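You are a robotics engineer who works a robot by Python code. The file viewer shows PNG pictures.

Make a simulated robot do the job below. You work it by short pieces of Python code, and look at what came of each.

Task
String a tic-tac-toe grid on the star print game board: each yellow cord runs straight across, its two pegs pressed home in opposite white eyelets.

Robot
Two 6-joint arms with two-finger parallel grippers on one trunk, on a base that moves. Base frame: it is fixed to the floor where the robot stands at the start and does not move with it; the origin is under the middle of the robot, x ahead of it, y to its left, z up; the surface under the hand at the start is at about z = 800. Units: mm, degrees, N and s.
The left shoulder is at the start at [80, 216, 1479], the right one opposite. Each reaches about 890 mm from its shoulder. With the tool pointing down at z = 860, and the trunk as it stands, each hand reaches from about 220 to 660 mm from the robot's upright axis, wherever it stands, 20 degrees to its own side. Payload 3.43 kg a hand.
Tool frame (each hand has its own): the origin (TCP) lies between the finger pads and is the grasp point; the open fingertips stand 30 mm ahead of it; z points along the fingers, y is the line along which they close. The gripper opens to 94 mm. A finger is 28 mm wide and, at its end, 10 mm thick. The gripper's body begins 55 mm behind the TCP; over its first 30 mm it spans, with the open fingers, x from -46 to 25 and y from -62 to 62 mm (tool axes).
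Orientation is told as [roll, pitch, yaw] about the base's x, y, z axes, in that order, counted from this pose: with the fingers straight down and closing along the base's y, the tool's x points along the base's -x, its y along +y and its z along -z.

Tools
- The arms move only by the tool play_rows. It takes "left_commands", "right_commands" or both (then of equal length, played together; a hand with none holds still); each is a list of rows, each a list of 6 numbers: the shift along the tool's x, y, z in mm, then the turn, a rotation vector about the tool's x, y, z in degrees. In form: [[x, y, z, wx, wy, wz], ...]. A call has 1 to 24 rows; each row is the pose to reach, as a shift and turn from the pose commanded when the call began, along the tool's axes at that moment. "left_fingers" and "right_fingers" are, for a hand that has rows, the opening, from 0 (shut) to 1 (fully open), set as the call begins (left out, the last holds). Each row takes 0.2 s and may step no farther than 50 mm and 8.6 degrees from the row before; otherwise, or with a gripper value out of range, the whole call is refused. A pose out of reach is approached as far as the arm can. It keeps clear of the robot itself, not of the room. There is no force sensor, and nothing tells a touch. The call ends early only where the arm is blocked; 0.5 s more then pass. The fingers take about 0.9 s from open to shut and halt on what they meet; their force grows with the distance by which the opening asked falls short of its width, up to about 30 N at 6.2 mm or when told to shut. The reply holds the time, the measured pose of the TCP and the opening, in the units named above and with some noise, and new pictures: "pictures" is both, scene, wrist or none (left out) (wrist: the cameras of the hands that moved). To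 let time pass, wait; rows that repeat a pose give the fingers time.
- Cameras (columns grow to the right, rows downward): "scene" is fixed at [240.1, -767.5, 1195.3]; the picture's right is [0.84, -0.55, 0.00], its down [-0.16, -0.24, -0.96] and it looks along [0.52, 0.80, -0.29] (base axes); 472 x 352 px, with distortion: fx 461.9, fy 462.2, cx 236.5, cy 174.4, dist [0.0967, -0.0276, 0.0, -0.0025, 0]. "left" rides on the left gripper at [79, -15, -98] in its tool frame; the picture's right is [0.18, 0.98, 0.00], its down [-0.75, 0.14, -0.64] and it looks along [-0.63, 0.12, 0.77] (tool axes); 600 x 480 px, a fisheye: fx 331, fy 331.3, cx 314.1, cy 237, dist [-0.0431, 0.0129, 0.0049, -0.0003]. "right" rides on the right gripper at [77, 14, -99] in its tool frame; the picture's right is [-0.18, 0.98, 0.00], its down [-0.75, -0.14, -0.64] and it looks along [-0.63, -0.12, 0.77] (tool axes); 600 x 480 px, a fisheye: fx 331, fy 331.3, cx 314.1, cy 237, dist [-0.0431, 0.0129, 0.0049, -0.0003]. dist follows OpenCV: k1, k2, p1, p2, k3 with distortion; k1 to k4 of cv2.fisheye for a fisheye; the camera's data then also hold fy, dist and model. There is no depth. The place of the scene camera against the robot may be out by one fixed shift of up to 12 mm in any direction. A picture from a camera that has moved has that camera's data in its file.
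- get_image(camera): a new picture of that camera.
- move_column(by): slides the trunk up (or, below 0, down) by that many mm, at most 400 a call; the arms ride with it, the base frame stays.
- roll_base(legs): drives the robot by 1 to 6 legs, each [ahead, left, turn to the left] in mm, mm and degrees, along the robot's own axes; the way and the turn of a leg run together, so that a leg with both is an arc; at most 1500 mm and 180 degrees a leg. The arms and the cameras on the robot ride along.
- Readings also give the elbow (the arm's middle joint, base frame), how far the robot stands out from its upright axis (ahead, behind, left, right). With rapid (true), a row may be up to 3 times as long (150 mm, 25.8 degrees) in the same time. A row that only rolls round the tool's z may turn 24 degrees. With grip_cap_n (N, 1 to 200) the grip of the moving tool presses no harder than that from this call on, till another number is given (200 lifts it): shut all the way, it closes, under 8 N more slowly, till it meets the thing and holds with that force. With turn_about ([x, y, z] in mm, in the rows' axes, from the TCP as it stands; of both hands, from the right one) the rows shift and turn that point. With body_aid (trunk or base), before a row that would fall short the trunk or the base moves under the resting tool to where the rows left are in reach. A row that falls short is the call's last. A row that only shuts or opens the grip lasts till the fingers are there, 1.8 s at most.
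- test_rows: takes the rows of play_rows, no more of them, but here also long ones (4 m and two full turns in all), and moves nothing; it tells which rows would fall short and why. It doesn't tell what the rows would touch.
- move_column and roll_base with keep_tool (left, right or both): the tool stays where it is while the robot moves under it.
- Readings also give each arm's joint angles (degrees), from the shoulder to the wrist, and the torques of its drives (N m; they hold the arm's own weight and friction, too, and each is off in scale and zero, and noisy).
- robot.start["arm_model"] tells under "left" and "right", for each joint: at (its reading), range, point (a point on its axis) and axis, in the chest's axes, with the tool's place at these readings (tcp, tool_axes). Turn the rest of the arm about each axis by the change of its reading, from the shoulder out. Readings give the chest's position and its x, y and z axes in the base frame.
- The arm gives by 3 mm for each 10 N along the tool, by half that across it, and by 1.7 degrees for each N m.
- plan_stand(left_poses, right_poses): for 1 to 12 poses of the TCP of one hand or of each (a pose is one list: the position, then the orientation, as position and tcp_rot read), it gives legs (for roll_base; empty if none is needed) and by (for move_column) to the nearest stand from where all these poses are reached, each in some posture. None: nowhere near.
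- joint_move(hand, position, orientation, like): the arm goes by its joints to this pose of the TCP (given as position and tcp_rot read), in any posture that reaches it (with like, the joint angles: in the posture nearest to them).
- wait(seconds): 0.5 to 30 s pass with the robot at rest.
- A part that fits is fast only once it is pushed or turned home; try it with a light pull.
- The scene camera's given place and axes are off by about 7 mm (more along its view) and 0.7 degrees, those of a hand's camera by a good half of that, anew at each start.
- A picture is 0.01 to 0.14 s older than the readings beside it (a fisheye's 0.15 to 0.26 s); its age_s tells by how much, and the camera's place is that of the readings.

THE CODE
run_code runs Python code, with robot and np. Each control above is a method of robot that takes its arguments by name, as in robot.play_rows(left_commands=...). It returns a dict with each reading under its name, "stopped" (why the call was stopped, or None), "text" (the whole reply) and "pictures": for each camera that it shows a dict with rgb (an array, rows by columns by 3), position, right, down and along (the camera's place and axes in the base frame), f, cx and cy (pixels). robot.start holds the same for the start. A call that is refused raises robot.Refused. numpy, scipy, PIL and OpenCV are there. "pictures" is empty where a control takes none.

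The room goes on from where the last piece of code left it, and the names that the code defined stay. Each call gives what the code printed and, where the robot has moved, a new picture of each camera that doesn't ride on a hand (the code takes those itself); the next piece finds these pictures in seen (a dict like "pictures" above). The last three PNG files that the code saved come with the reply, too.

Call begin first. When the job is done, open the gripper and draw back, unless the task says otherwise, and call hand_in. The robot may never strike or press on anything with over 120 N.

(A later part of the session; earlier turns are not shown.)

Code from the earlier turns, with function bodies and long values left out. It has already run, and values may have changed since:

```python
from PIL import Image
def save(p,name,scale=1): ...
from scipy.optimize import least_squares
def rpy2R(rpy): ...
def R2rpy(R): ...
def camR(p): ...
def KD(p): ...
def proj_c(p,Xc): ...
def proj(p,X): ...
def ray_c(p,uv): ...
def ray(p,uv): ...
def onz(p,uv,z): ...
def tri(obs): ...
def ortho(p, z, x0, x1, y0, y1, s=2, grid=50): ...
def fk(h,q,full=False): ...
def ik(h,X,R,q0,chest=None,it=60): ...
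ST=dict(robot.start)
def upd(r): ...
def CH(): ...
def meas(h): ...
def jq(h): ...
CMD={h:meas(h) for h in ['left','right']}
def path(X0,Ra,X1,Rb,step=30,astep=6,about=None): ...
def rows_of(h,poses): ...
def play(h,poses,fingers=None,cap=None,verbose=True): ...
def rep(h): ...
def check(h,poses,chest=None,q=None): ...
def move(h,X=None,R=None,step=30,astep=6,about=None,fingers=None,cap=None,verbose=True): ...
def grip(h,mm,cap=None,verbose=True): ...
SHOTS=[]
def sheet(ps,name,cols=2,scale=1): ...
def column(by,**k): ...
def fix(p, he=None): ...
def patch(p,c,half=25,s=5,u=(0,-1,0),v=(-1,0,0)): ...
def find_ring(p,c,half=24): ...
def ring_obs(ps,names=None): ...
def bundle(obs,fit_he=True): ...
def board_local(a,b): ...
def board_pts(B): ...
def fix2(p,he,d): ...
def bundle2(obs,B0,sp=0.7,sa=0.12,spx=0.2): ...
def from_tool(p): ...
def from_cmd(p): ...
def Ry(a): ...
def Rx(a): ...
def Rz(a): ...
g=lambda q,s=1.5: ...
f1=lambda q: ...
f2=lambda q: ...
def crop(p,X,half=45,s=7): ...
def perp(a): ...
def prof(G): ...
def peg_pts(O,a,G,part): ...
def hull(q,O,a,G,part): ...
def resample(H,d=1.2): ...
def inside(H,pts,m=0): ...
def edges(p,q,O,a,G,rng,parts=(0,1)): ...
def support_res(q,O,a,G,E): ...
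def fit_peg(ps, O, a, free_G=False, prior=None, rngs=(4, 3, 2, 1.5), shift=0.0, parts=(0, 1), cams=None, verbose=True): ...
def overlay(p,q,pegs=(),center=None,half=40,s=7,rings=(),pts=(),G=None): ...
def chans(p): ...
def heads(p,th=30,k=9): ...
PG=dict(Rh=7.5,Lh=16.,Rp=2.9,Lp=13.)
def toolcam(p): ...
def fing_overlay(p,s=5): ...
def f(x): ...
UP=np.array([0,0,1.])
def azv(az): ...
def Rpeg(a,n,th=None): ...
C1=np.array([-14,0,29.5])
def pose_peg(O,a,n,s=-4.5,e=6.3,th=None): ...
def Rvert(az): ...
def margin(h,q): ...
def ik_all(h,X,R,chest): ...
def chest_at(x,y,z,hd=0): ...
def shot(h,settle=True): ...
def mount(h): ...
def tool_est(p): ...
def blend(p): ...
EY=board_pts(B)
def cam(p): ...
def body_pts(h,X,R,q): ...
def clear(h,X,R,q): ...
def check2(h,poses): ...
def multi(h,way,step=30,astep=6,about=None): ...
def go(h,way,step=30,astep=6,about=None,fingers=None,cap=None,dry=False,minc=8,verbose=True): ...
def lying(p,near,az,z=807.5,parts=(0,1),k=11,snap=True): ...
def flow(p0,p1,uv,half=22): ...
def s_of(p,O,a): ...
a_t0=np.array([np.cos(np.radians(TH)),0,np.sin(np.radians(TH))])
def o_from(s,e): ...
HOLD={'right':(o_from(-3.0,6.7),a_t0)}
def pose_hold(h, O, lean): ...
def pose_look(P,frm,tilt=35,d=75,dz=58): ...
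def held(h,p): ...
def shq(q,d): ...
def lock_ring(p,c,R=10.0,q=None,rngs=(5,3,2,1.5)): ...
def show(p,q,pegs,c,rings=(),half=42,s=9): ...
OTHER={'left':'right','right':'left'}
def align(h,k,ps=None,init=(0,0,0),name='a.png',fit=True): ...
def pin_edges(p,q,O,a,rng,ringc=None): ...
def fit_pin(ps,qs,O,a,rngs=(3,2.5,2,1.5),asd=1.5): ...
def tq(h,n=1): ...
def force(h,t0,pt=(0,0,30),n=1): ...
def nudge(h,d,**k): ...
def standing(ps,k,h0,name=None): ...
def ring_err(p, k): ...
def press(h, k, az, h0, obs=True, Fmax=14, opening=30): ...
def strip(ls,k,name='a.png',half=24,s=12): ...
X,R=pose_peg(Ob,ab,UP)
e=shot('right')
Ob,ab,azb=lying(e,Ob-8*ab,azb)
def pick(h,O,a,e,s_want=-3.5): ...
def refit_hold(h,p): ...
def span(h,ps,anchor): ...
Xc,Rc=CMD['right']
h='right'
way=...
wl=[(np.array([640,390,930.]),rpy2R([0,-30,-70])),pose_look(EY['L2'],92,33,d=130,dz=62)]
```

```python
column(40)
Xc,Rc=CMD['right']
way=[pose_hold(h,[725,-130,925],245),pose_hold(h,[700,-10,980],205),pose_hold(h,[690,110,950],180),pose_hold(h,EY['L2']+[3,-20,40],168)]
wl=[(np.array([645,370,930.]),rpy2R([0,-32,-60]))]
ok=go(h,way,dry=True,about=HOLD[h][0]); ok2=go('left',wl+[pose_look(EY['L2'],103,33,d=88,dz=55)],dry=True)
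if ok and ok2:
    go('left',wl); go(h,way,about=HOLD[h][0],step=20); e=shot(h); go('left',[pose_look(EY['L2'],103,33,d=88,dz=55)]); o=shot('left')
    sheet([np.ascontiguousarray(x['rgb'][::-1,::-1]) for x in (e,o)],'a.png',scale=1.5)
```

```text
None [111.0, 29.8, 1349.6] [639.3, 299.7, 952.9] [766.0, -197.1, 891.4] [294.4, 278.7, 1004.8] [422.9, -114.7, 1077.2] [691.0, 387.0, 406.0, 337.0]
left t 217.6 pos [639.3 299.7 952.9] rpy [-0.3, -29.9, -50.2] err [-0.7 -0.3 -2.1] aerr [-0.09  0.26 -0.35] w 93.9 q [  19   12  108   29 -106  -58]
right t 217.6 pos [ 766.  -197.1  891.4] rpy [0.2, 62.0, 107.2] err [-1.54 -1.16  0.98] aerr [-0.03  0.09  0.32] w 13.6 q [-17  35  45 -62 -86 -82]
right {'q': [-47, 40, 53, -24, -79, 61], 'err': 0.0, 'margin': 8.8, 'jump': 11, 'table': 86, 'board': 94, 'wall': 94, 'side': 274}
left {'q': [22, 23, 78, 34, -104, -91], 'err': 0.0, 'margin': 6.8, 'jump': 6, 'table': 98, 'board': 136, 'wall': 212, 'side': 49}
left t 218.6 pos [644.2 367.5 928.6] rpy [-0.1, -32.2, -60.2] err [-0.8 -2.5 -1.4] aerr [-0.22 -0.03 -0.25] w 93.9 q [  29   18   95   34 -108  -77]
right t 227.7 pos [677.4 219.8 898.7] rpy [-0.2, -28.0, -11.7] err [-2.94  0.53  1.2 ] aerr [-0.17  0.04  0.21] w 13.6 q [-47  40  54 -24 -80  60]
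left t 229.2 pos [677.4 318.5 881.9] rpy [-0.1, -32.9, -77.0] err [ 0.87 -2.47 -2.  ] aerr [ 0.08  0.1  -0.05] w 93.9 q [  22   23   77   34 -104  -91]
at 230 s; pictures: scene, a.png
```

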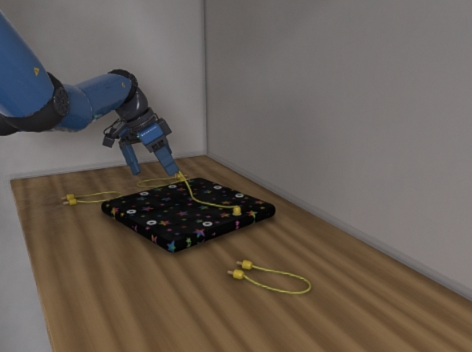

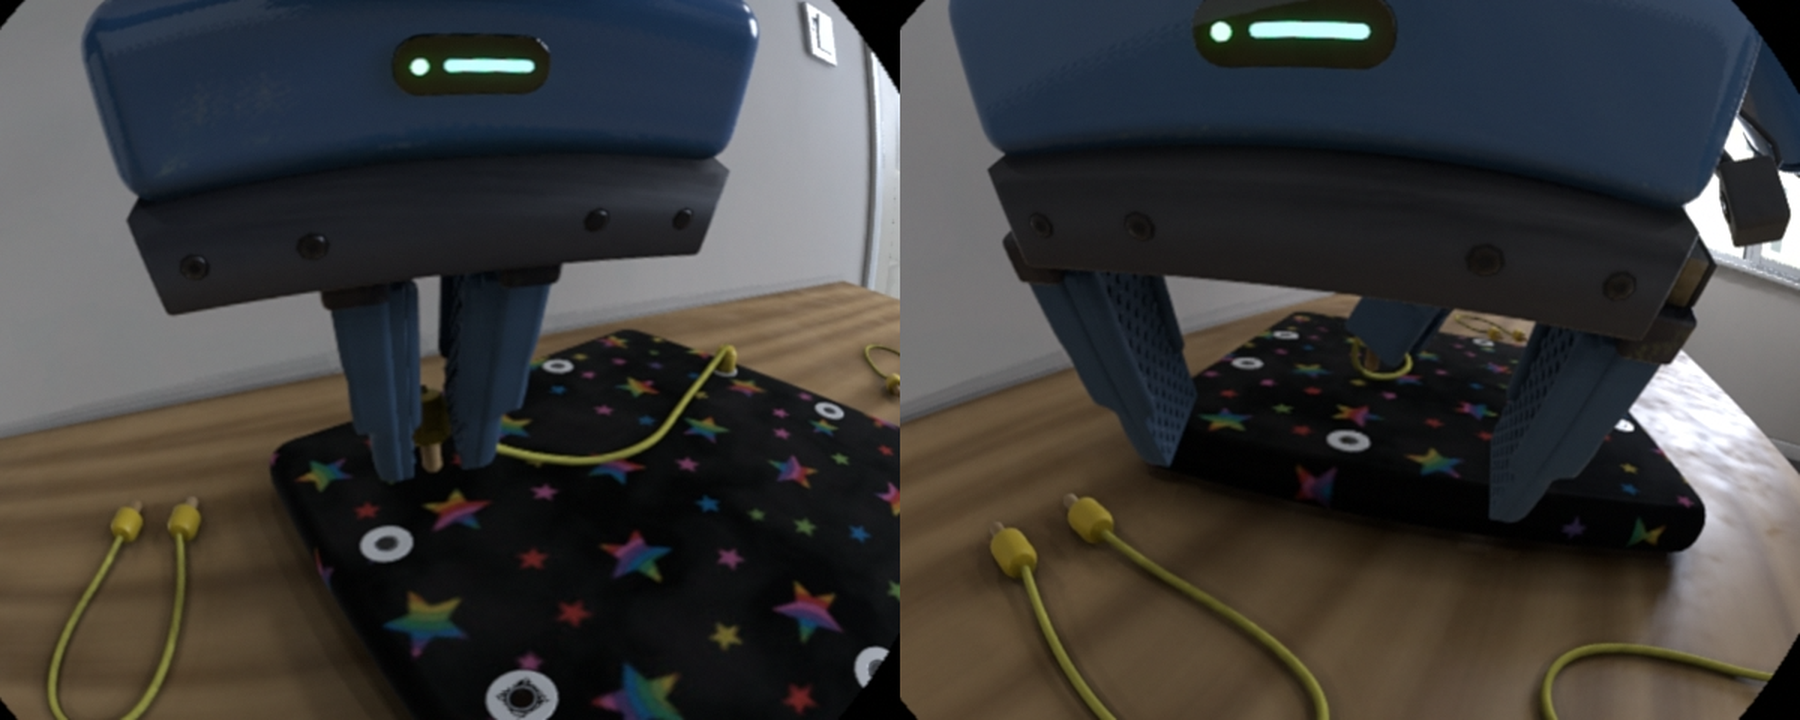

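```python
X,R=pose_hold(h,EY['L2']+[1.5,0,19],168); go(h,[(X,R)],step=6)
tip,a_,ps=align(h,'L2'); sheet([np.ascontiguousarray(x['rgb'][::-1,::-1]) for x in ps],'b.png',scale=1.5)
```

```text
right t 231.0 pos [677.2 238.7 878.2] rpy [-0.2, -28.0, -11.7] err [-1.64 -0.57  1.7 ] aerr [-0.17  0.04  0.21] w 13.6 q [-49  44  43 -25 -74  65]
 ring shift [-0.07  0.88] 67
 ring shift [-0.38 -0.02] 72
tip rel. eyelet [-1.69 -0.76  8.32] axis [0.002, 0.06, -0.998] tilt 3.5 model tip [ 0.52 -0.95  7.55]
at 232 s; pictures: scene, a.png, b.png
```

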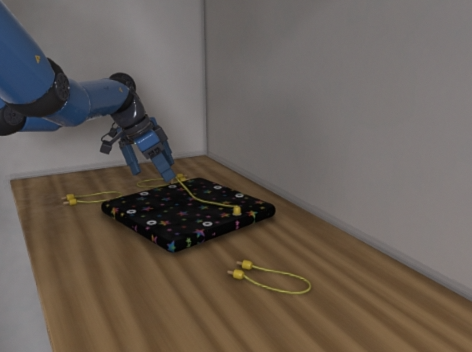

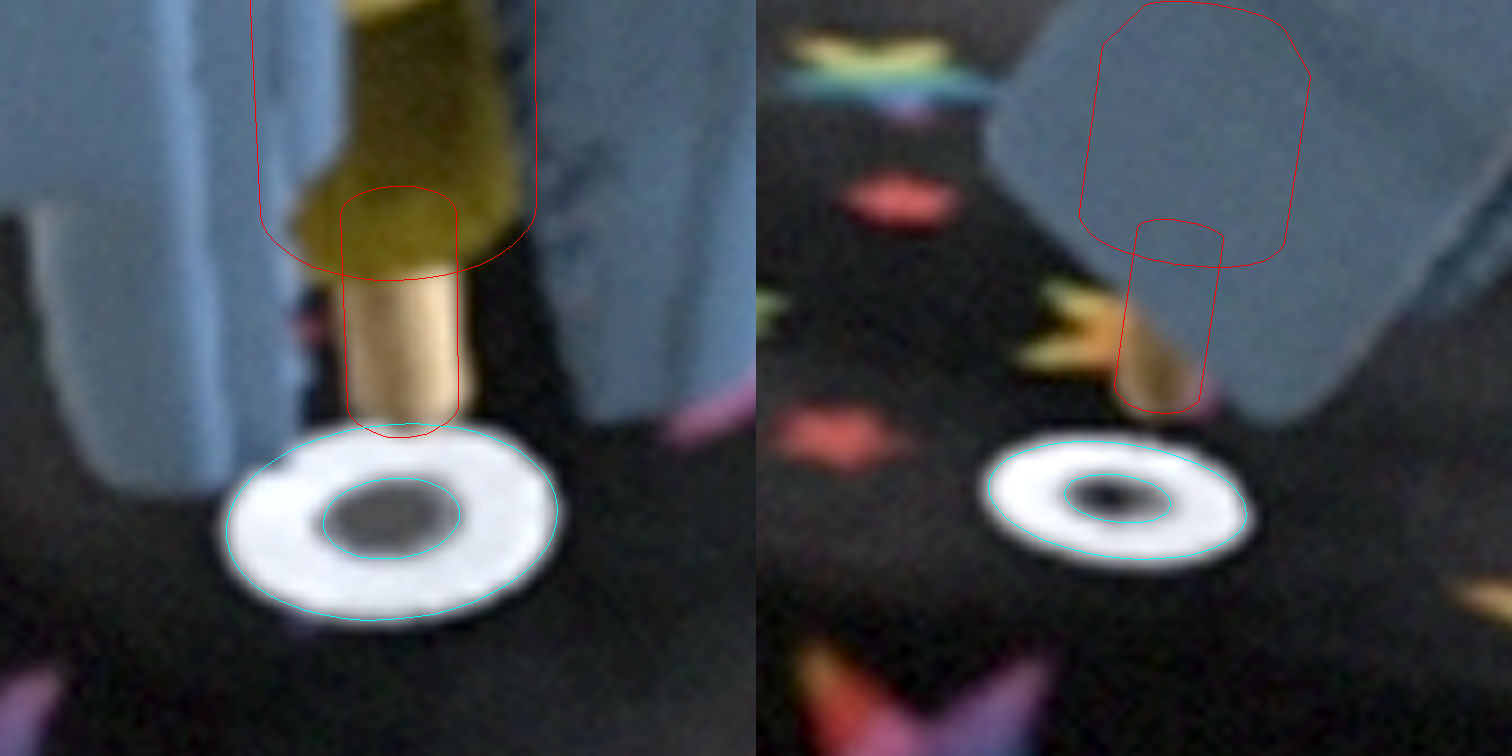

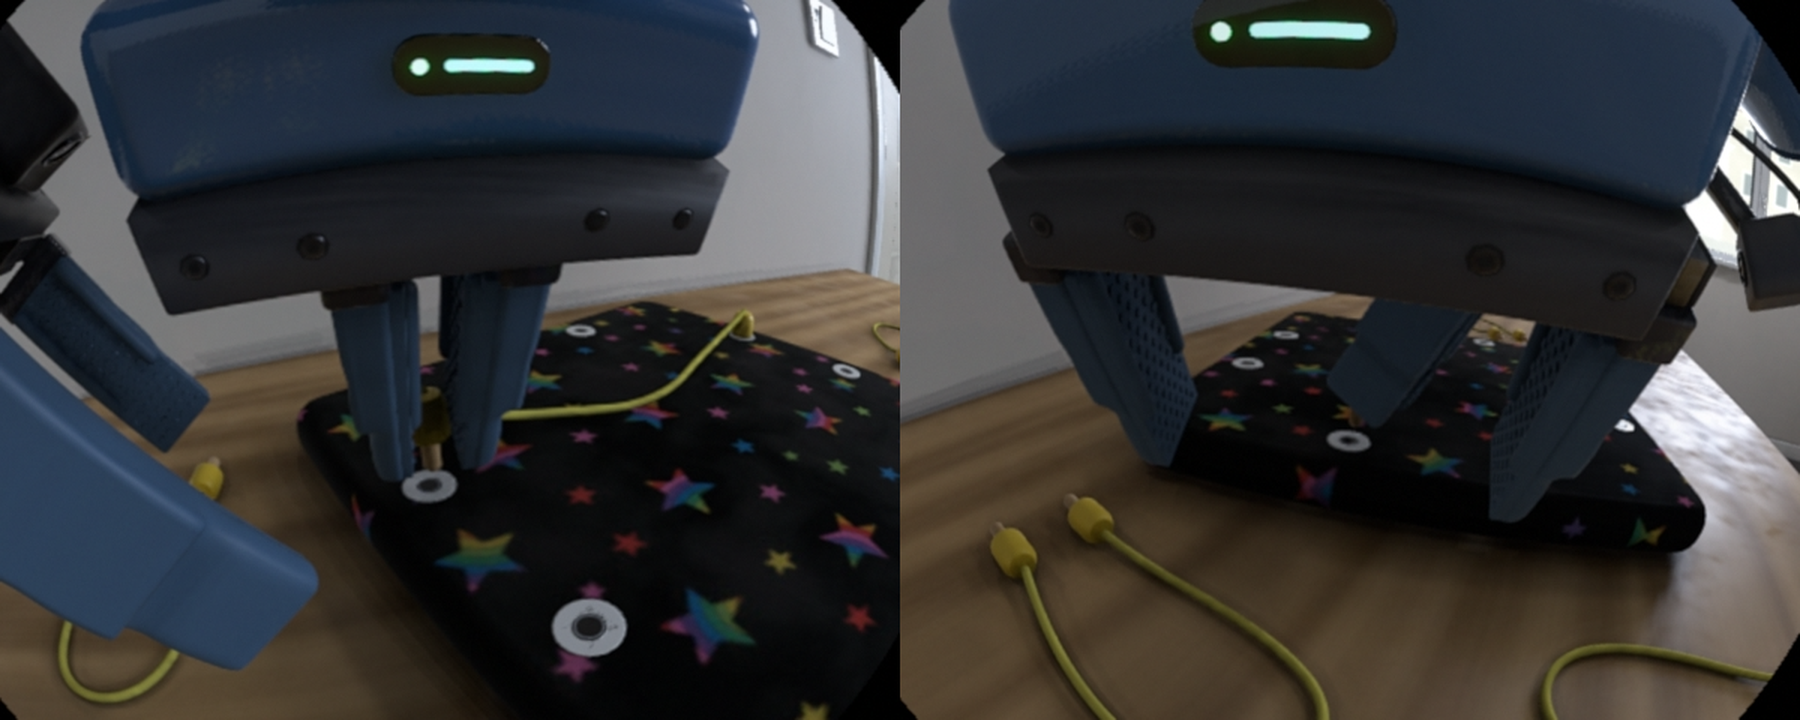

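```python
def fit_pin(ps,qs,O,a,rngs=(3,2.5,2,1.5),asd=0.5):
    O=np.array(O,float); a0_=a.copy(); u,v=perp(a0_); x=np.zeros(5); tip0=O+PG['Lp']*a
    def un(x):
        aa=a0_+np.radians(x[3])*u+np.radians(x[4])*v; aa/=np.linalg.norm(aa); return tip0+x[:3]-PG['Lp']*aa,aa
    for rng in rngs:
        Es=[pin_edges(p,q,*un(x),rng) for p,q in zip(ps,qs)]
        f=lambda x:np.concatenate([support_res(q,*un(x),PG,E) for q,E in zip(qs,Es)]+[x[3:]/asd,x[:3]*0.2])
        x=least_squares(f,x,loss='soft_l1',f_scale=0.3).x
    return un(x)
nudge(h,[-tip[0],-tip[1],2.8-tip[2]]); tip,a_,ps=align(h,'L2',init=(-1,0,0))
```

```text
ring shift [-1.3   0.77] 49
 ring shift [-0.25 -0.16] 52
tip rel. eyelet [ 1.01 -0.37  1.31] axis [-0.001, -0.002, -1.0] tilt 0.1 model tip [ 1.08 -0.06  1.83]
at 233 s; pictures: scene, a.png
```

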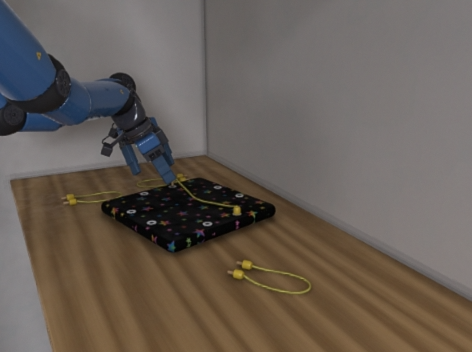

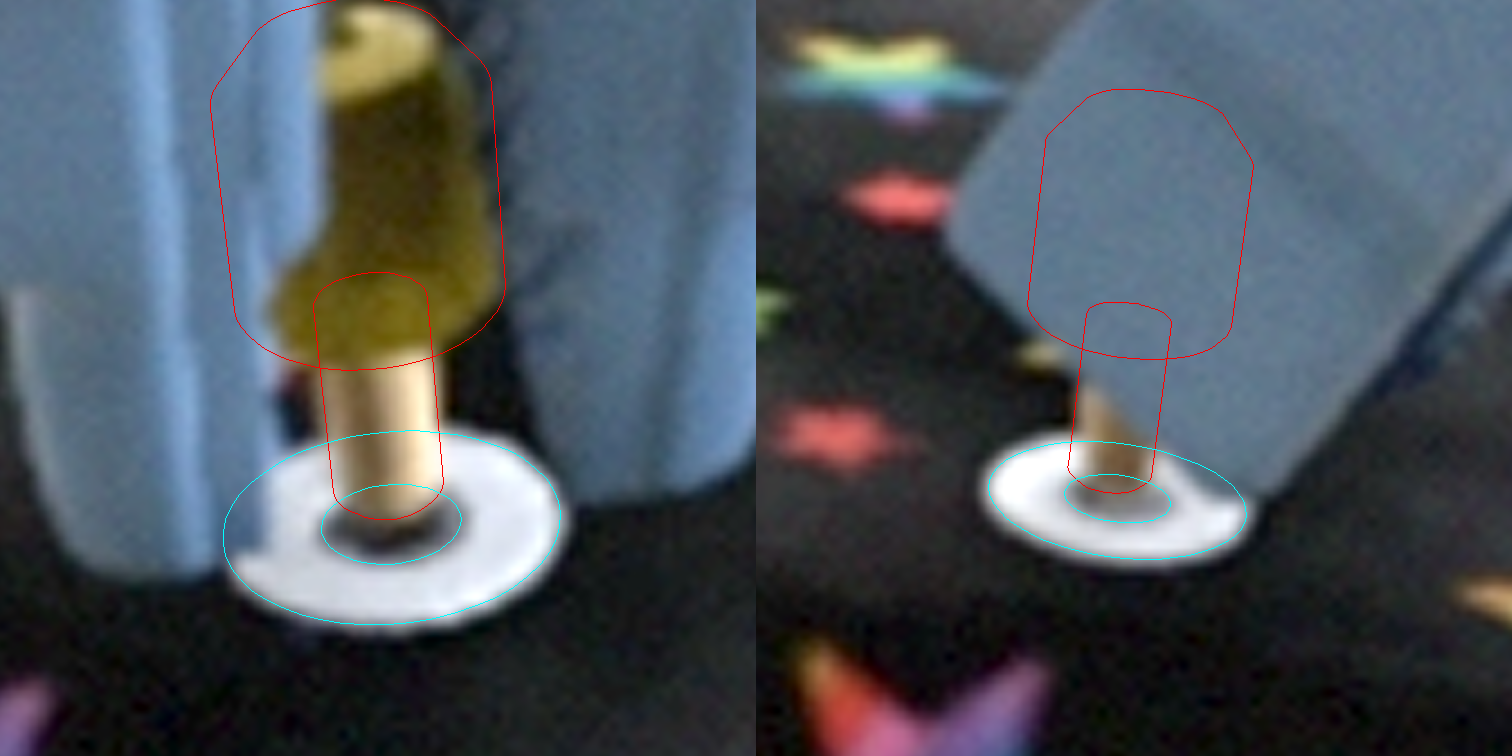

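```python
def insert(h,k,tip,gain=0.7):
    nudge(h,[-gain*tip[0],-gain*tip[1],-0.4]); t0=tq(h,3); z=tip[2]-0.4; ims=[]; g_=OTHER[h]
    while z>-11:
        nudge(h,[0,0,-1.5]); z-=1.5; F=force(h,t0,n=2); print('tip z (asked) %.1f'%z,'F',F)
        if F[2]>(4.5 if z>-4 else 7): break
    e=shot(h,False); o=shot(g_,False)
    sheet([show(x,lock_ring(x,EY[k])[0],[],EY[k]+[0,0,8],half=40,s=9) for x in (e,o)],'a.png'); return z,t0
z,t0=insert(h,'L2',tip)
```

```text
tip z (asked) -0.6 F [-0.04 -0.11 -0.26]
tip z (asked) -2.1 F [-0.2   0.06 -0.  ]
tip z (asked) -3.6 F [-0.06  0.08  0.73]
tip z (asked) -5.1 F [-0.37 -0.07  1.78]
tip z (asked) -6.6 F [ 0.18 -0.35  1.02]
tip z (asked) -8.1 F [-0.69 -0.98  2.42]
tip z (asked) -9.6 F [-0.18 -1.07  3.01]
tip z (asked) -11.1 F [-0.66 -1.65  5.3 ]
at 242 s; pictures: scene, a.png
```

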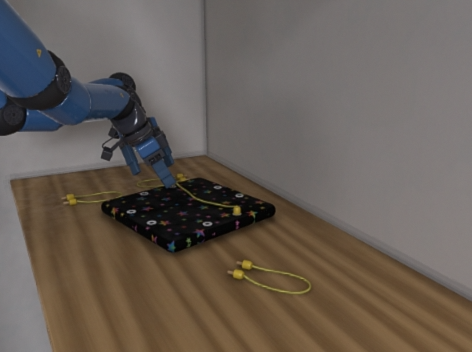

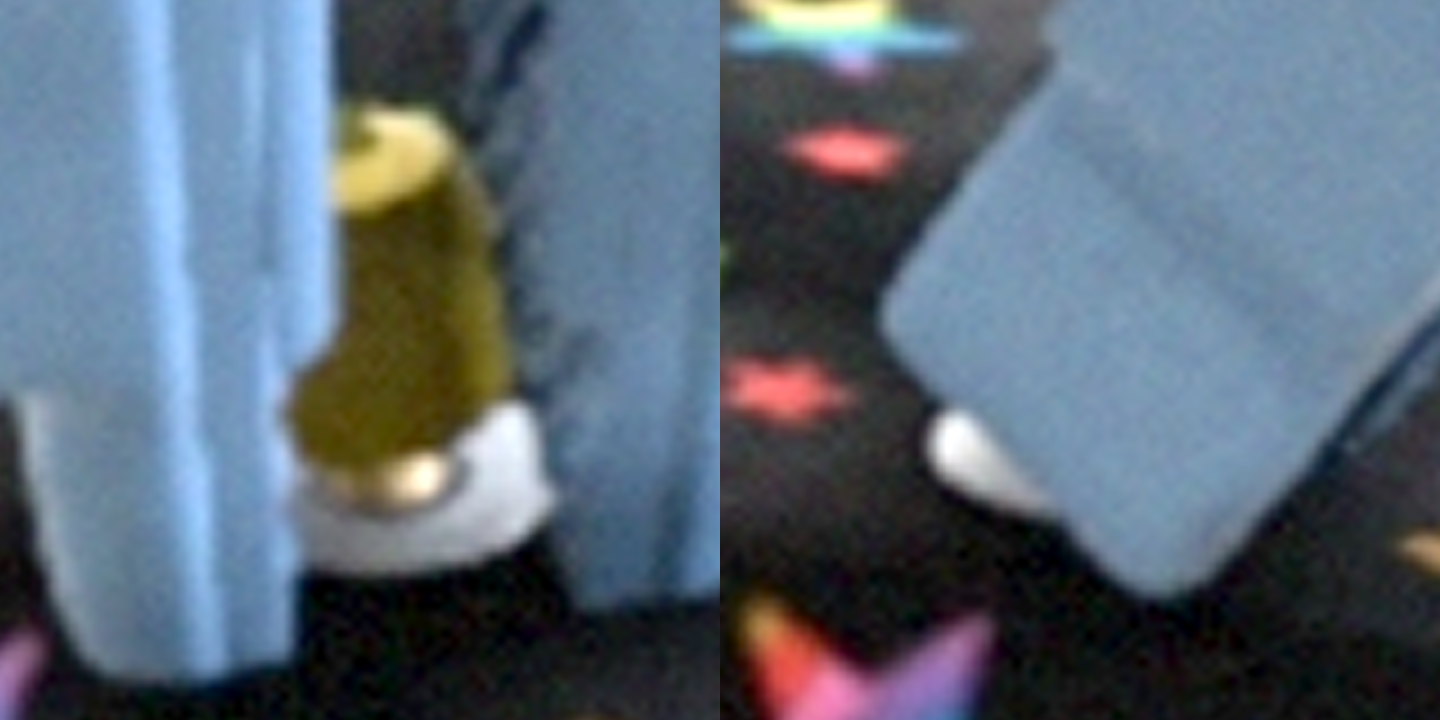

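```python
def release(h,up=1.2):
    nudge(h,[0,0,up]); grip(h,24,verbose=False); nudge(h,-CMD[h][1][:,2]*35,step=8)
release(h)
go('right',[pose_look(EY['L2'],195,35,d=110,dz=62)],fingers=1)
e=shot('right'); o=shot('left',False); Os,as_=standing([e,o],'L2',5,'a.png')
go('left',[(EY['L2']+[0,30,80],Rvert(99)),(EY['L2']+[0,0,68],Rvert(99)),(EY['L2']+[0,0,35],Rvert(99))],dry=True)
```

```text
right t 245.8 pos [587.9 206.  893. ] rpy [0.3, -34.8, 15.2] err [-2.18 -0.76  2.1 ] aerr [0.19 0.26 0.37] w 93.4 q [-52  17  88 -20 -76  36]
L2 shoulder rel. eyelet [0.02 0.17 5.04] tilt 0.0
left {'q': [-1, 25, 77, 0, -102, -80], 'err': 0.0, 'margin': 5.5, 'jump': 6, 'table': 114, 'board': 90, 'wall': 175, 'side': 103}
at 246 s; pictures: scene, a.png
```

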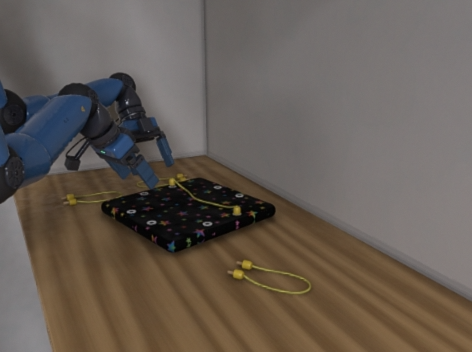

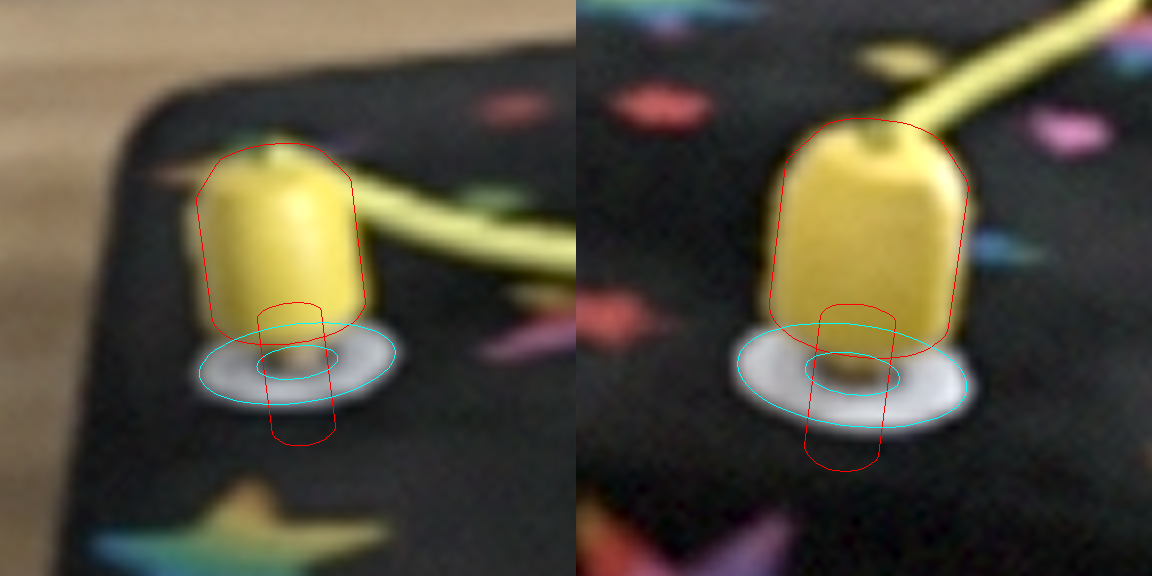

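```python
def tap(h,k,h0,Fmax=15,watch=True):
    g_=OTHER[h]; e=shot(h); d,n=ring_err(e,k); print('centre',d,n)
    if n<15 or np.hypot(d[0],d[1])>6: raise RuntimeError('ring not found')
    ls=[shot(g_,False)] if watch else []
    grip(h,4,cap=200,verbose=False); nudge(h,[-d[0],-d[1],48.5+h0-d[2]],step=8); t0=tq(h,2); z0=meas(h)[0][2]; zc=0
    if watch: ls=[shot(g_,False)]
    while zc<h0+16:
        nudge(h,[0,0,-2]); zc+=2; F=force(h,t0,n=2); print(' down %d'%zc,'F',F,'tcp over ring %.1f'%(meas(h)[0][2]-EY[k][2]))
        if F[2]>Fmax: break
    if watch: ls.append(shot(g_,False))
    nudge(h,[0,0,12],step=4); nudge(h,[0,0,25],step=12)
    if watch: ls.append(shot(g_)); strip(ls,k)
go('left',[(EY['L2']+[0,30,82],Rvert(99)),(EY['L2']+[0,0,70],Rvert(99))],fingers=40/94)
tap('left','L2',5)
```

```text
left t 247.8 pos [695.7 267.8 907.3] rpy [0.2, -2.7, -80.8] err [-0.63 32.57  8.4 ] aerr [-2.63 -0.62  0.2 ] w 39.8 q [   4   26   84    3 -109  -84]
centre [-1.41 33.62 78.53] 36
Traceback (most recent call last):
  File "code58", line 15, in <module>
    tap('left','L2',5)
    ~~~^^^^^^^^^^^^^^^
  File "code58", line 4, in tap
    if n<15 or np.hypot(d[0],d[1])>6: raise RuntimeError('ring not found')
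                                      ^^^^^^^^^^^^^^^^^^^^^^^^^^^^^^^^^^^^
RuntimeError: ring not found
at 248 s; pictures: scene
```

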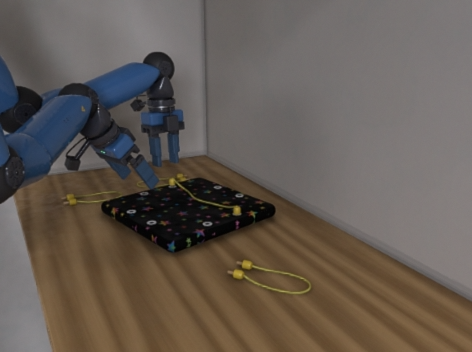

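```python
print(ST['text'])
tgt=CMD['left']; CMD['left']=meas('left')
r=robot.test_rows(left_commands=rows_of('left',[tgt])); print(r['text'])
```

```text
t: 248.3
left_position: [695.7, 267.9, 907.3]
left_tcp_rot: [0.2, -2.8, -80.8]
left_width: 39.8
left_joint angles: [3.9, 25.9, 0.0, 83.9, 2.9, -109.3, -83.7]
left_joint torques: [-0.66, 15.04, -0.59, 7.56, 0.03, -0.04, -0.01]
left_elbow: [380.9, 256.9, 1039.3]
right_position: [588.1, 206.1, 892.5]
right_tcp_rot: [0.0, -34.8, 15.0]
right_width: 93.4
right_joint angles: [-51.9, 17.4, 0.0, 87.5, -20.5, -76.6, 36.4]
right_joint torques: [-0.72, 14.37, 0.79, 8.13, -0.09, 0.62, 0.25]
right_elbow: [281.4, -73.4, 1014.8]
trunk travel left (down, up): [-681.0, 159.0]
robot x, y, heading: [108.2, 29.2, -0.2]
stands out: [635.0, 387.0, 347.0, 337.0]
chest position: [110.5, 29.6, 1350.1]
chest axes: [[1.0, -0.0016, -0.0003], [0.0016, 1.0, 0.0001], [0.0003, -0.0001, 1.0]]
left hand would fall short: row 1 (row 1: the arm would meet the other arm; short by 33.0 mm and 3.0 degrees; no clear posture reaches the last pose from here; it does with the base -71.0 mm ahead and -71.0 to the left; it does with the tool turned by [-15.0, -2.0, 0.0] degrees about the base axes; with body_aid the robot looks for a place from which the rows are in reach)
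at 248 s; pictures: scene
```

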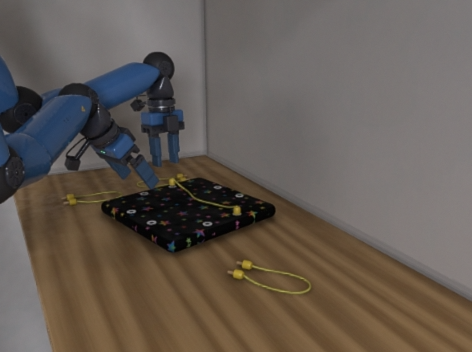

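```python
def play(h,poses,fingers=None,cap=None,verbose=True):
    for k in range(0,len(poses),22):
        ch=poses[k:k+22]; kw={h+'_commands':rows_of(h,ch)}
        tr=robot.test_rows(**kw)['text']
        if 'fall short' in tr and 'would fall short' in tr: print(tr); raise RuntimeError('planner: would fall short')
        if fingers is not None and k==0: kw[h+'_fingers']=float(fingers)
        if cap is not None and k==0: kw['grip_cap_n']=cap
        r=upd(robot.play_rows(**kw))
        if r['stopped'] or np.linalg.norm(meas(h)[0]-ch[-1][0])>17:
            print('STOPPED',r['stopped']); print(r['text']); CMD[h]=meas(h); raise RuntimeError('stopped')
        CMD[h]=ch[-1]
    if verbose: rep(h)
    return r
print(robot.test_rows(right_commands=[[0,0,-5,0,0,0]])['text'])
go('right',[pose_look(EY['L2'],232,35,d=135,dz=62)]); rep('left')
go('left',[(EY['L2']+[0,0,70],Rvert(99))])
tap('left','L2',5)
```

```text
every row is in reach
right t 250.3 pos [610.1 128.1 892.7] rpy [0.3, -35.1, 51.9] err [-3.12 -0.75  1.8 ] aerr [0.23 0.13 0.07] w 93.4 q [-33  10  98  12 -74 -19]
left t 250.3 pos [695.6 268.  907.2] rpy [0.2, -2.8, -80.8] err [-0.1  0.1 -0.1] aerr [0. 0. 0.] w 39.8 q [   4   26   84    3 -109  -84]
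left t 251.1 pos [695.9 237.9 899.5] rpy [0.0, -0.1, -80.8] err [-0.43  2.67  0.6 ] aerr [-0.1  -0.02  0.2 ] w 39.8 q [  -1   26   83    0 -108  -80]
centre [-1.25  1.6  70.64] 41
 down 2 F [-0.48  0.01  2.08] tcp over ring 52.1
 down 4 F [0.25 0.16 3.75] tcp over ring 49.7
 down 6 F [-0.69  0.08  6.32] tcp over ring 48.2
 down 8 F [-0.17 -0.19  6.42] tcp over ring 47.4
 down 10 F [-0.08 -0.58  6.84] tcp over ring 44.8
 down 12 F [ 0.33 -0.6   8.91] tcp over ring 45.2
 down 14 F [-0.94 -0.45 12.97] tcp over ring 45.1
 down 16 F [-2.28 -0.39 18.16] tcp over ring 45.1
at 265 s; pictures: scene, a.png
```

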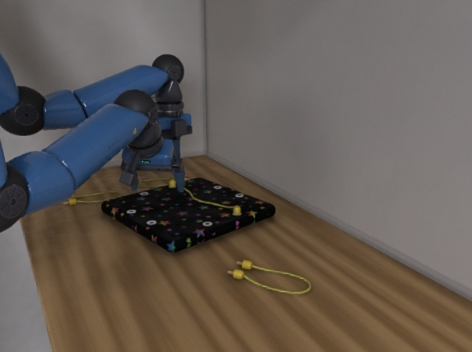

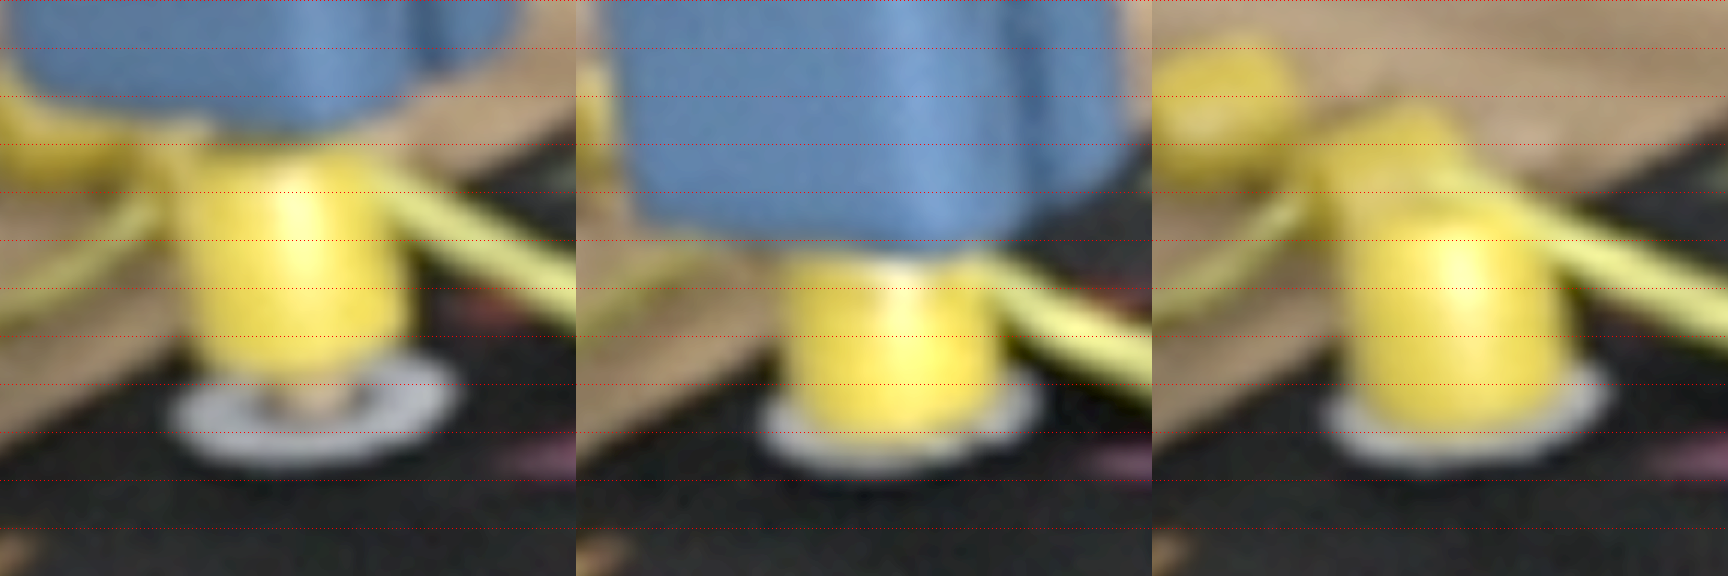

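```python
go('right',[(np.array([620,-150,930.]),rpy2R([0,-15,0]))])
go('left',[(np.array([745,130,950.]),rpy2R([0,0,0]))],fingers=1); o=shot('left')
Image.fromarray((255*(ortho(cam(o),833,500,850,-80,400,2.5)/255)**0.7).astype(np.uint8)).save('a.png')
```

```text
right t 267.3 pos [ 620.5 -151.5  932.9] rpy [-0.1, -15.1, 0.2] err [ 0.5 -1.5  2.9] aerr [-0.1  -0.1   0.17] w 93.4 q [  -5    8  114   -2 -106    5]
left t 270.7 pos [745.  129.8 949.6] rpy [0.2, 0.2, 0.1] err [ 0.  -0.2 -0.4] aerr [0.2 0.2 0.1] w 93.2 q [ -12   38   70    0 -109   12]
at 271 s; pictures: scene, a.png
```

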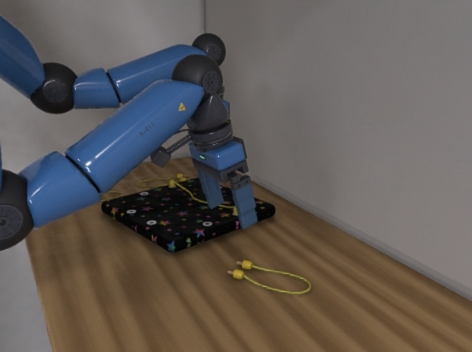

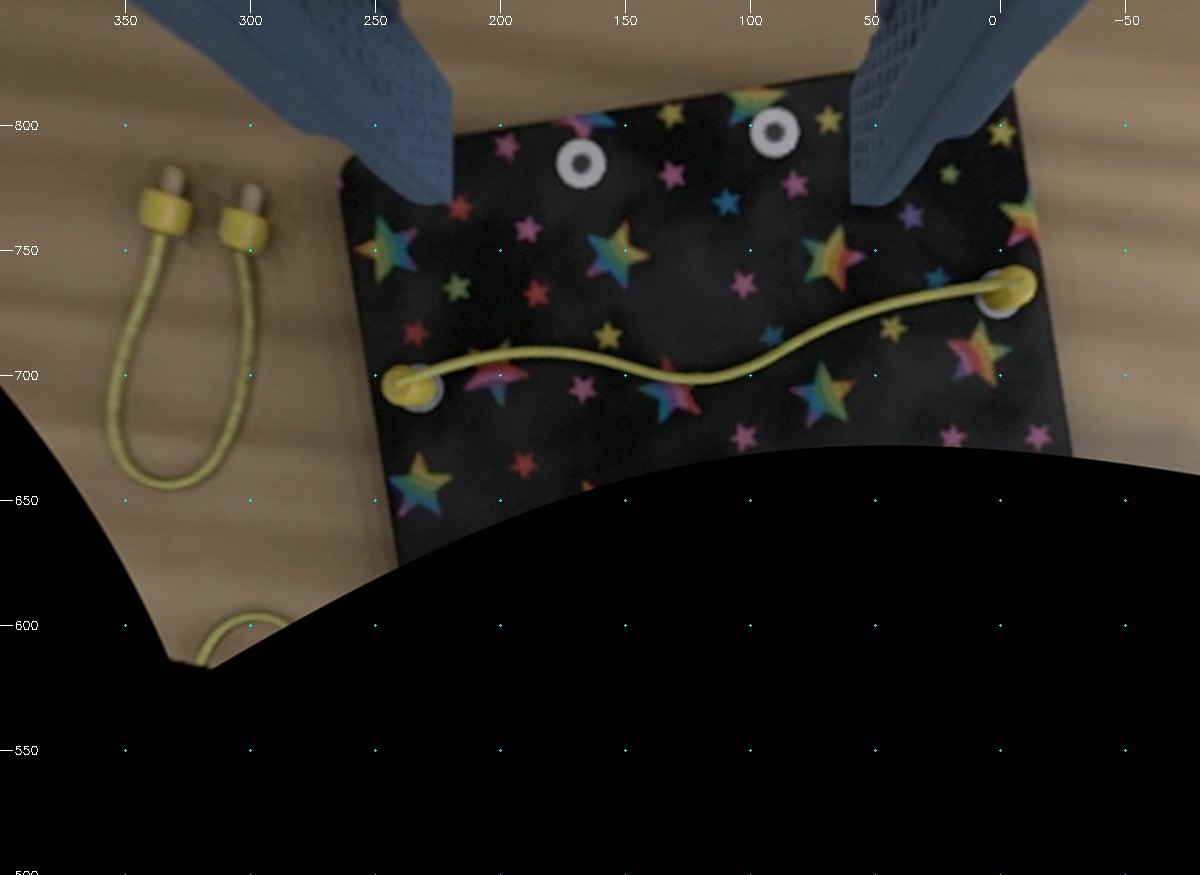

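```python
go('left',[(np.array([640,290,945.]),rpy2R([0,-30,-45]))])
go('right',[(np.array([625,-190,890.]),Rvert(120))],fingers=60/94); e=shot('right')
Oa,aa,aza=lying(e,[621,-188],120); Ob,ab,azb=lying(e,[651,-169],120)
Image.fromarray(overlay(e,cam(e),[(Oa,aa),(Ob,ab)],center=(Oa+Ob)/2,half=70,s=6)).save('a.png')
```

```text
left t 273.5 pos [639.4 291.6 946.4] rpy [0.0, -29.9, -44.9] err [-0.6  1.6  1.4] aerr [0.07 0.07 0.1 ] w 93.2 q [  18   10  110   27 -103  -52]
right t 276.1 pos [ 624.9 -191.3  891.5] rpy [0.0, 0.0, -60.0] err [-0.1 -1.3  1.5] aerr [-0.  0.  0.] w 60.4 q [   0   14   98    0 -113   59]
lying O [ 615.35 -179.98  807.5 ] az 120.3
lying O [ 645.9  -160.77  807.5 ] az 119.9
at 277 s; pictures: scene, a.png
```

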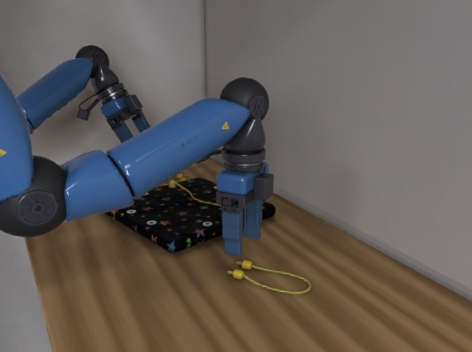

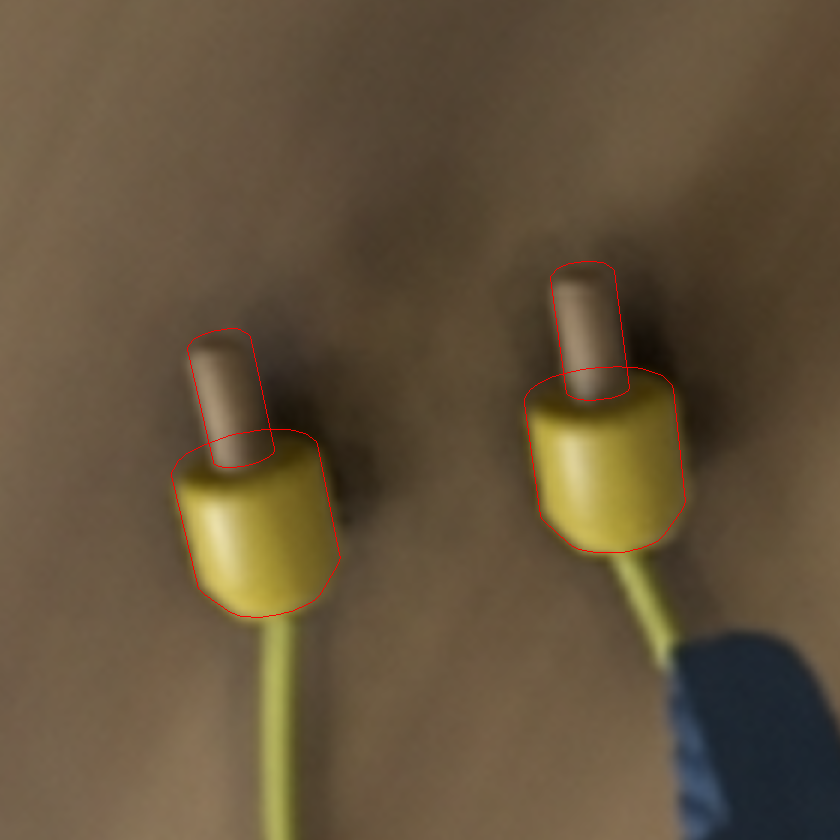

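```python
def vgrab(h,O,a,camaz=None,opening=26):
    az=np.degrees(np.arctan2(a[1],a[0])); R=Rvert(az if camaz is None else camaz); C=O-6*a; zt=O[2]-7.5
    go(h,[(np.r_[C[:2],zt+30+22],R)],step=15,fingers=opening/94,cap=200,verbose=False); p=shot(h)
    O2,_,_=lying(p,O-8*a,az,z=O[2],snap=False); d=np.r_[(O2-6*a)[:2],zt+29.5+2.2]-tool_est(p)[0]; print('move',d)
    t0=tq(h,2); nudge(h,d+[0,0,3],step=8); nudge(h,[0,0,-3]); F=force(h,t0,n=2); print('F',F,'tip over table %.1f'%(meas(h)[0][2]-29.5-zt))
    p=shot(h,False); grip(h,0,cap=15,verbose=False); print('width',ST[h+'_width']); return CMD[h][0][2],p
def vput(h,zgrab,opening=26):
    X=CMD[h][0]; nudge(h,[0,0,zgrab+0.3-X[2]],step=5); grip(h,opening,verbose=False); nudge(h,[0,0,30],step=10)
h='right'
zg,p=vgrab(h,Ob,azv(120)); nudge(h,[0,0,5])
go(h,[(np.array([665,-168,zg+5]),Rvert(105)),(np.array([680,-172,zg+5]),Rvert(65))],step=12); vput(h,zg)
go(h,[(np.array([660,-180,895.]),Ry(-5)@Rvert(65))],fingers=80/94); e=shot(h); save(e,'a.png',1.5)
```

```text
lying O [ 645.97 -160.46  807.5 ] az 120.2
move [  0.44   0.73 -22.78]
F [0.13 0.04 0.44] tip over table 1.8
width 13.9
right t 285.2 pos [ 677.6 -172.9  834.8] rpy [-0.1, -0.1, -114.8] err [-2.4  -0.9   0.58] aerr [-0.05  0.13  0.2 ] w 13.9 q [ -2  22  77   0 -99 116]
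right t 288.5 pos [ 658.4 -180.3  895.7] rpy [4.5, 1.9, -115.1] err [-1.6 -0.3  0.7] aerr [-0.18  0.12 -0.18] w 79.8 q [  -1   17   95    0 -108  116]
at 289 s; pictures: scene, a.png
```

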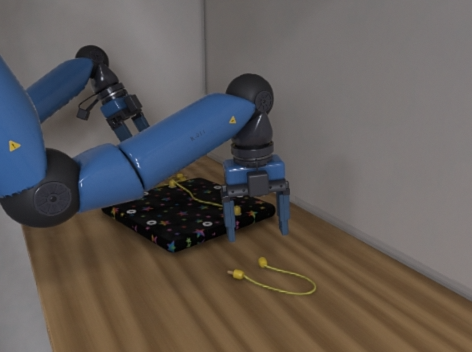

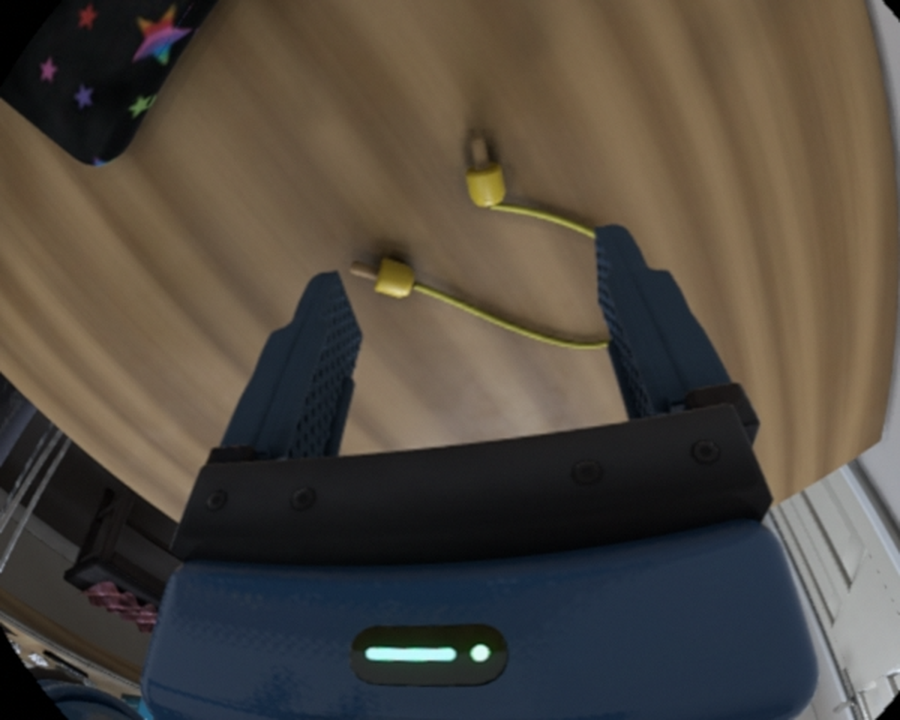

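```python
Ob,ab,azb=lying(e,[678,-174],65)
def approach(h,O,a,via=(),name='b.png'):
    X,R=pose_peg(O,a,UP); az=np.degrees(np.arctan2(a[1],a[0]))
    way=list(via)+[(X+[0,0,55],R),(X+[0,0,14],R)]
    if not go(h,way+[(X,R)],dry=True): raise RuntimeError('no path')
    go(h,way[:-1],fingers=27/94,cap=200); go(h,way[-1:],step=14); e=shot(h)
    O,a,az=lying(e,O-8*a,az,z=O[2]); Image.fromarray(overlay(e,cam(e),[(O,a)],half=70,s=5)).save(name); return O,a,e
Ob,ab,e=approach(h,Ob,ab)
```

```text
lying O [ 680.16 -170.08  807.5 ] az 65.0
right {'q': [23, 15, 67, 62, -84, 83], 'err': 0.0, 'margin': 10.0, 'jump': 6, 'table': 13, 'board': 148, 'wall': 185, 'side': 660}
right t 291.7 pos [ 668.7 -195.8  884.6] rpy [-0.5, 62.2, -115.5] err [ 0.09 -0.96  2.19] aerr [ 0.28  0.13 -0.06] w 27.5 q [ 24  13  79  62 -90  93]
right t 292.6 pos [ 666.5 -194.7  843.4] rpy [-0.2, 62.2, -115.4] err [-2.11  0.14  1.99] aerr [ 0.22 -0.   -0.22] w 27.5 q [ 23  14  71  62 -86  86]
lying O [ 680.29 -168.71  807.5 ] az 65.0
at 293 s; pictures: scene, b.png
```

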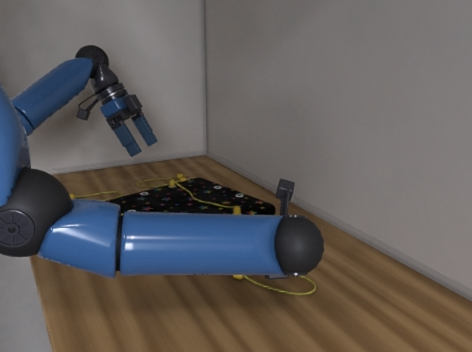

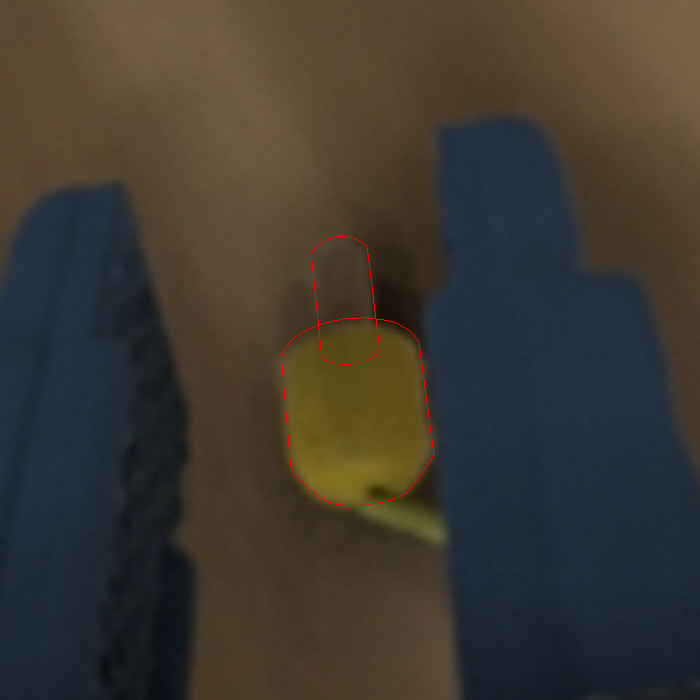

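```python
def lying(p,near,az,z=807.5,parts=(0,1),k=11,snap=True,fixaz=False):
    q=cam(p); a=azv(az); C=np.array([near[0],near[1],z],float); lat=azv(az+90)
    if snap:
        uv=min(heads(p,k=k),key=lambda h:np.linalg.norm(h[0]-proj(q,C)))[0]; C=onz(q,uv,z)
    pr=lambda o,aa:[(o[2]-z)*30,aa[2]*600,(aa@lat)*(600 if fixaz else 0)]
    O,a,_,_=fit_peg([p],C+8*a,a,prior=pr,cams=[q],parts=(0,) if fixaz else parts,rngs=(3,2.5,2,1.5),verbose=False)
    az=np.degrees(np.arctan2(a[1],a[0])); print('lying O',O,'az %.1f'%az); return O,azv(az),az
def pick(h,O,a,e,s_want=-3.5):
    zt=O[2]-7.5; X,R=pose_peg(O,a,UP,s=s_want,e=7.5); off=CMD[h][0]-tool_est(e)[0]; X=X+off*[1,1,0.6]
    go(h,[(X+[0,0,4.5],R)],step=5,verbose=False,minc=5); p=shot(h); az=np.degrees(np.arctan2(a[1],a[0]))
    O2,_,_=lying(p,O-8*a,az,z=O[2],snap=False,fixaz=True); Xw,_=pose_peg(O2,a,UP,s=s_want,e=7.5); d=(Xw-tool_est(p)[0])*[1,1,0]; print('correct',d)
    if np.linalg.norm(d)>3.5: raise RuntimeError('odd fit')
    nudge(h,d+[0,0,-1],minc=5); t0=tq(h,3)
    for i in range(8):
        nudge(h,[0,0,-1],minc=3); F=force(h,t0,n=2); c1z=(meas(h)[0]+meas(h)[1]@C1)[2]-zt; print('  Fz %.1f corner %.1f'%(F[2],c1z))
        if F[2]>1.6: break
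    else: raise RuntimeError('no touch')
    if c1z>2.5: raise RuntimeError('touch too high')
    nudge(h,[0,0,0.6+0.25*F[2]],minc=3); p=shot(h)
    grip(h,0,cap=25,verbose=False); p2=shot(h); nudge(h,[0,0,25],step=8,minc=3); p3=shot(h); print('width',ST[h+'_width'])
    HOLD[h]=(o_from(s_want,6.8),a_t0)
    sheet([overlay(x,toolcam(x),[HOLD[h]],half=48,s=6) for x in (p,p2,p3)],'a.png',cols=3)
pick(h,Ob,ab,e)
```

```text
lying O [ 680.28 -168.53  807.5 ] az 65.0
correct [-0.48  1.34 -0.  ]
  Fz -0.3 corner 3.1
  Fz 0.1 corner 1.3
  Fz -0.4 corner 1.5
  Fz 0.3 corner 1.5
  Fz 3.3 corner 2.3
width 13.6
at 305 s; pictures: scene, a.png
```

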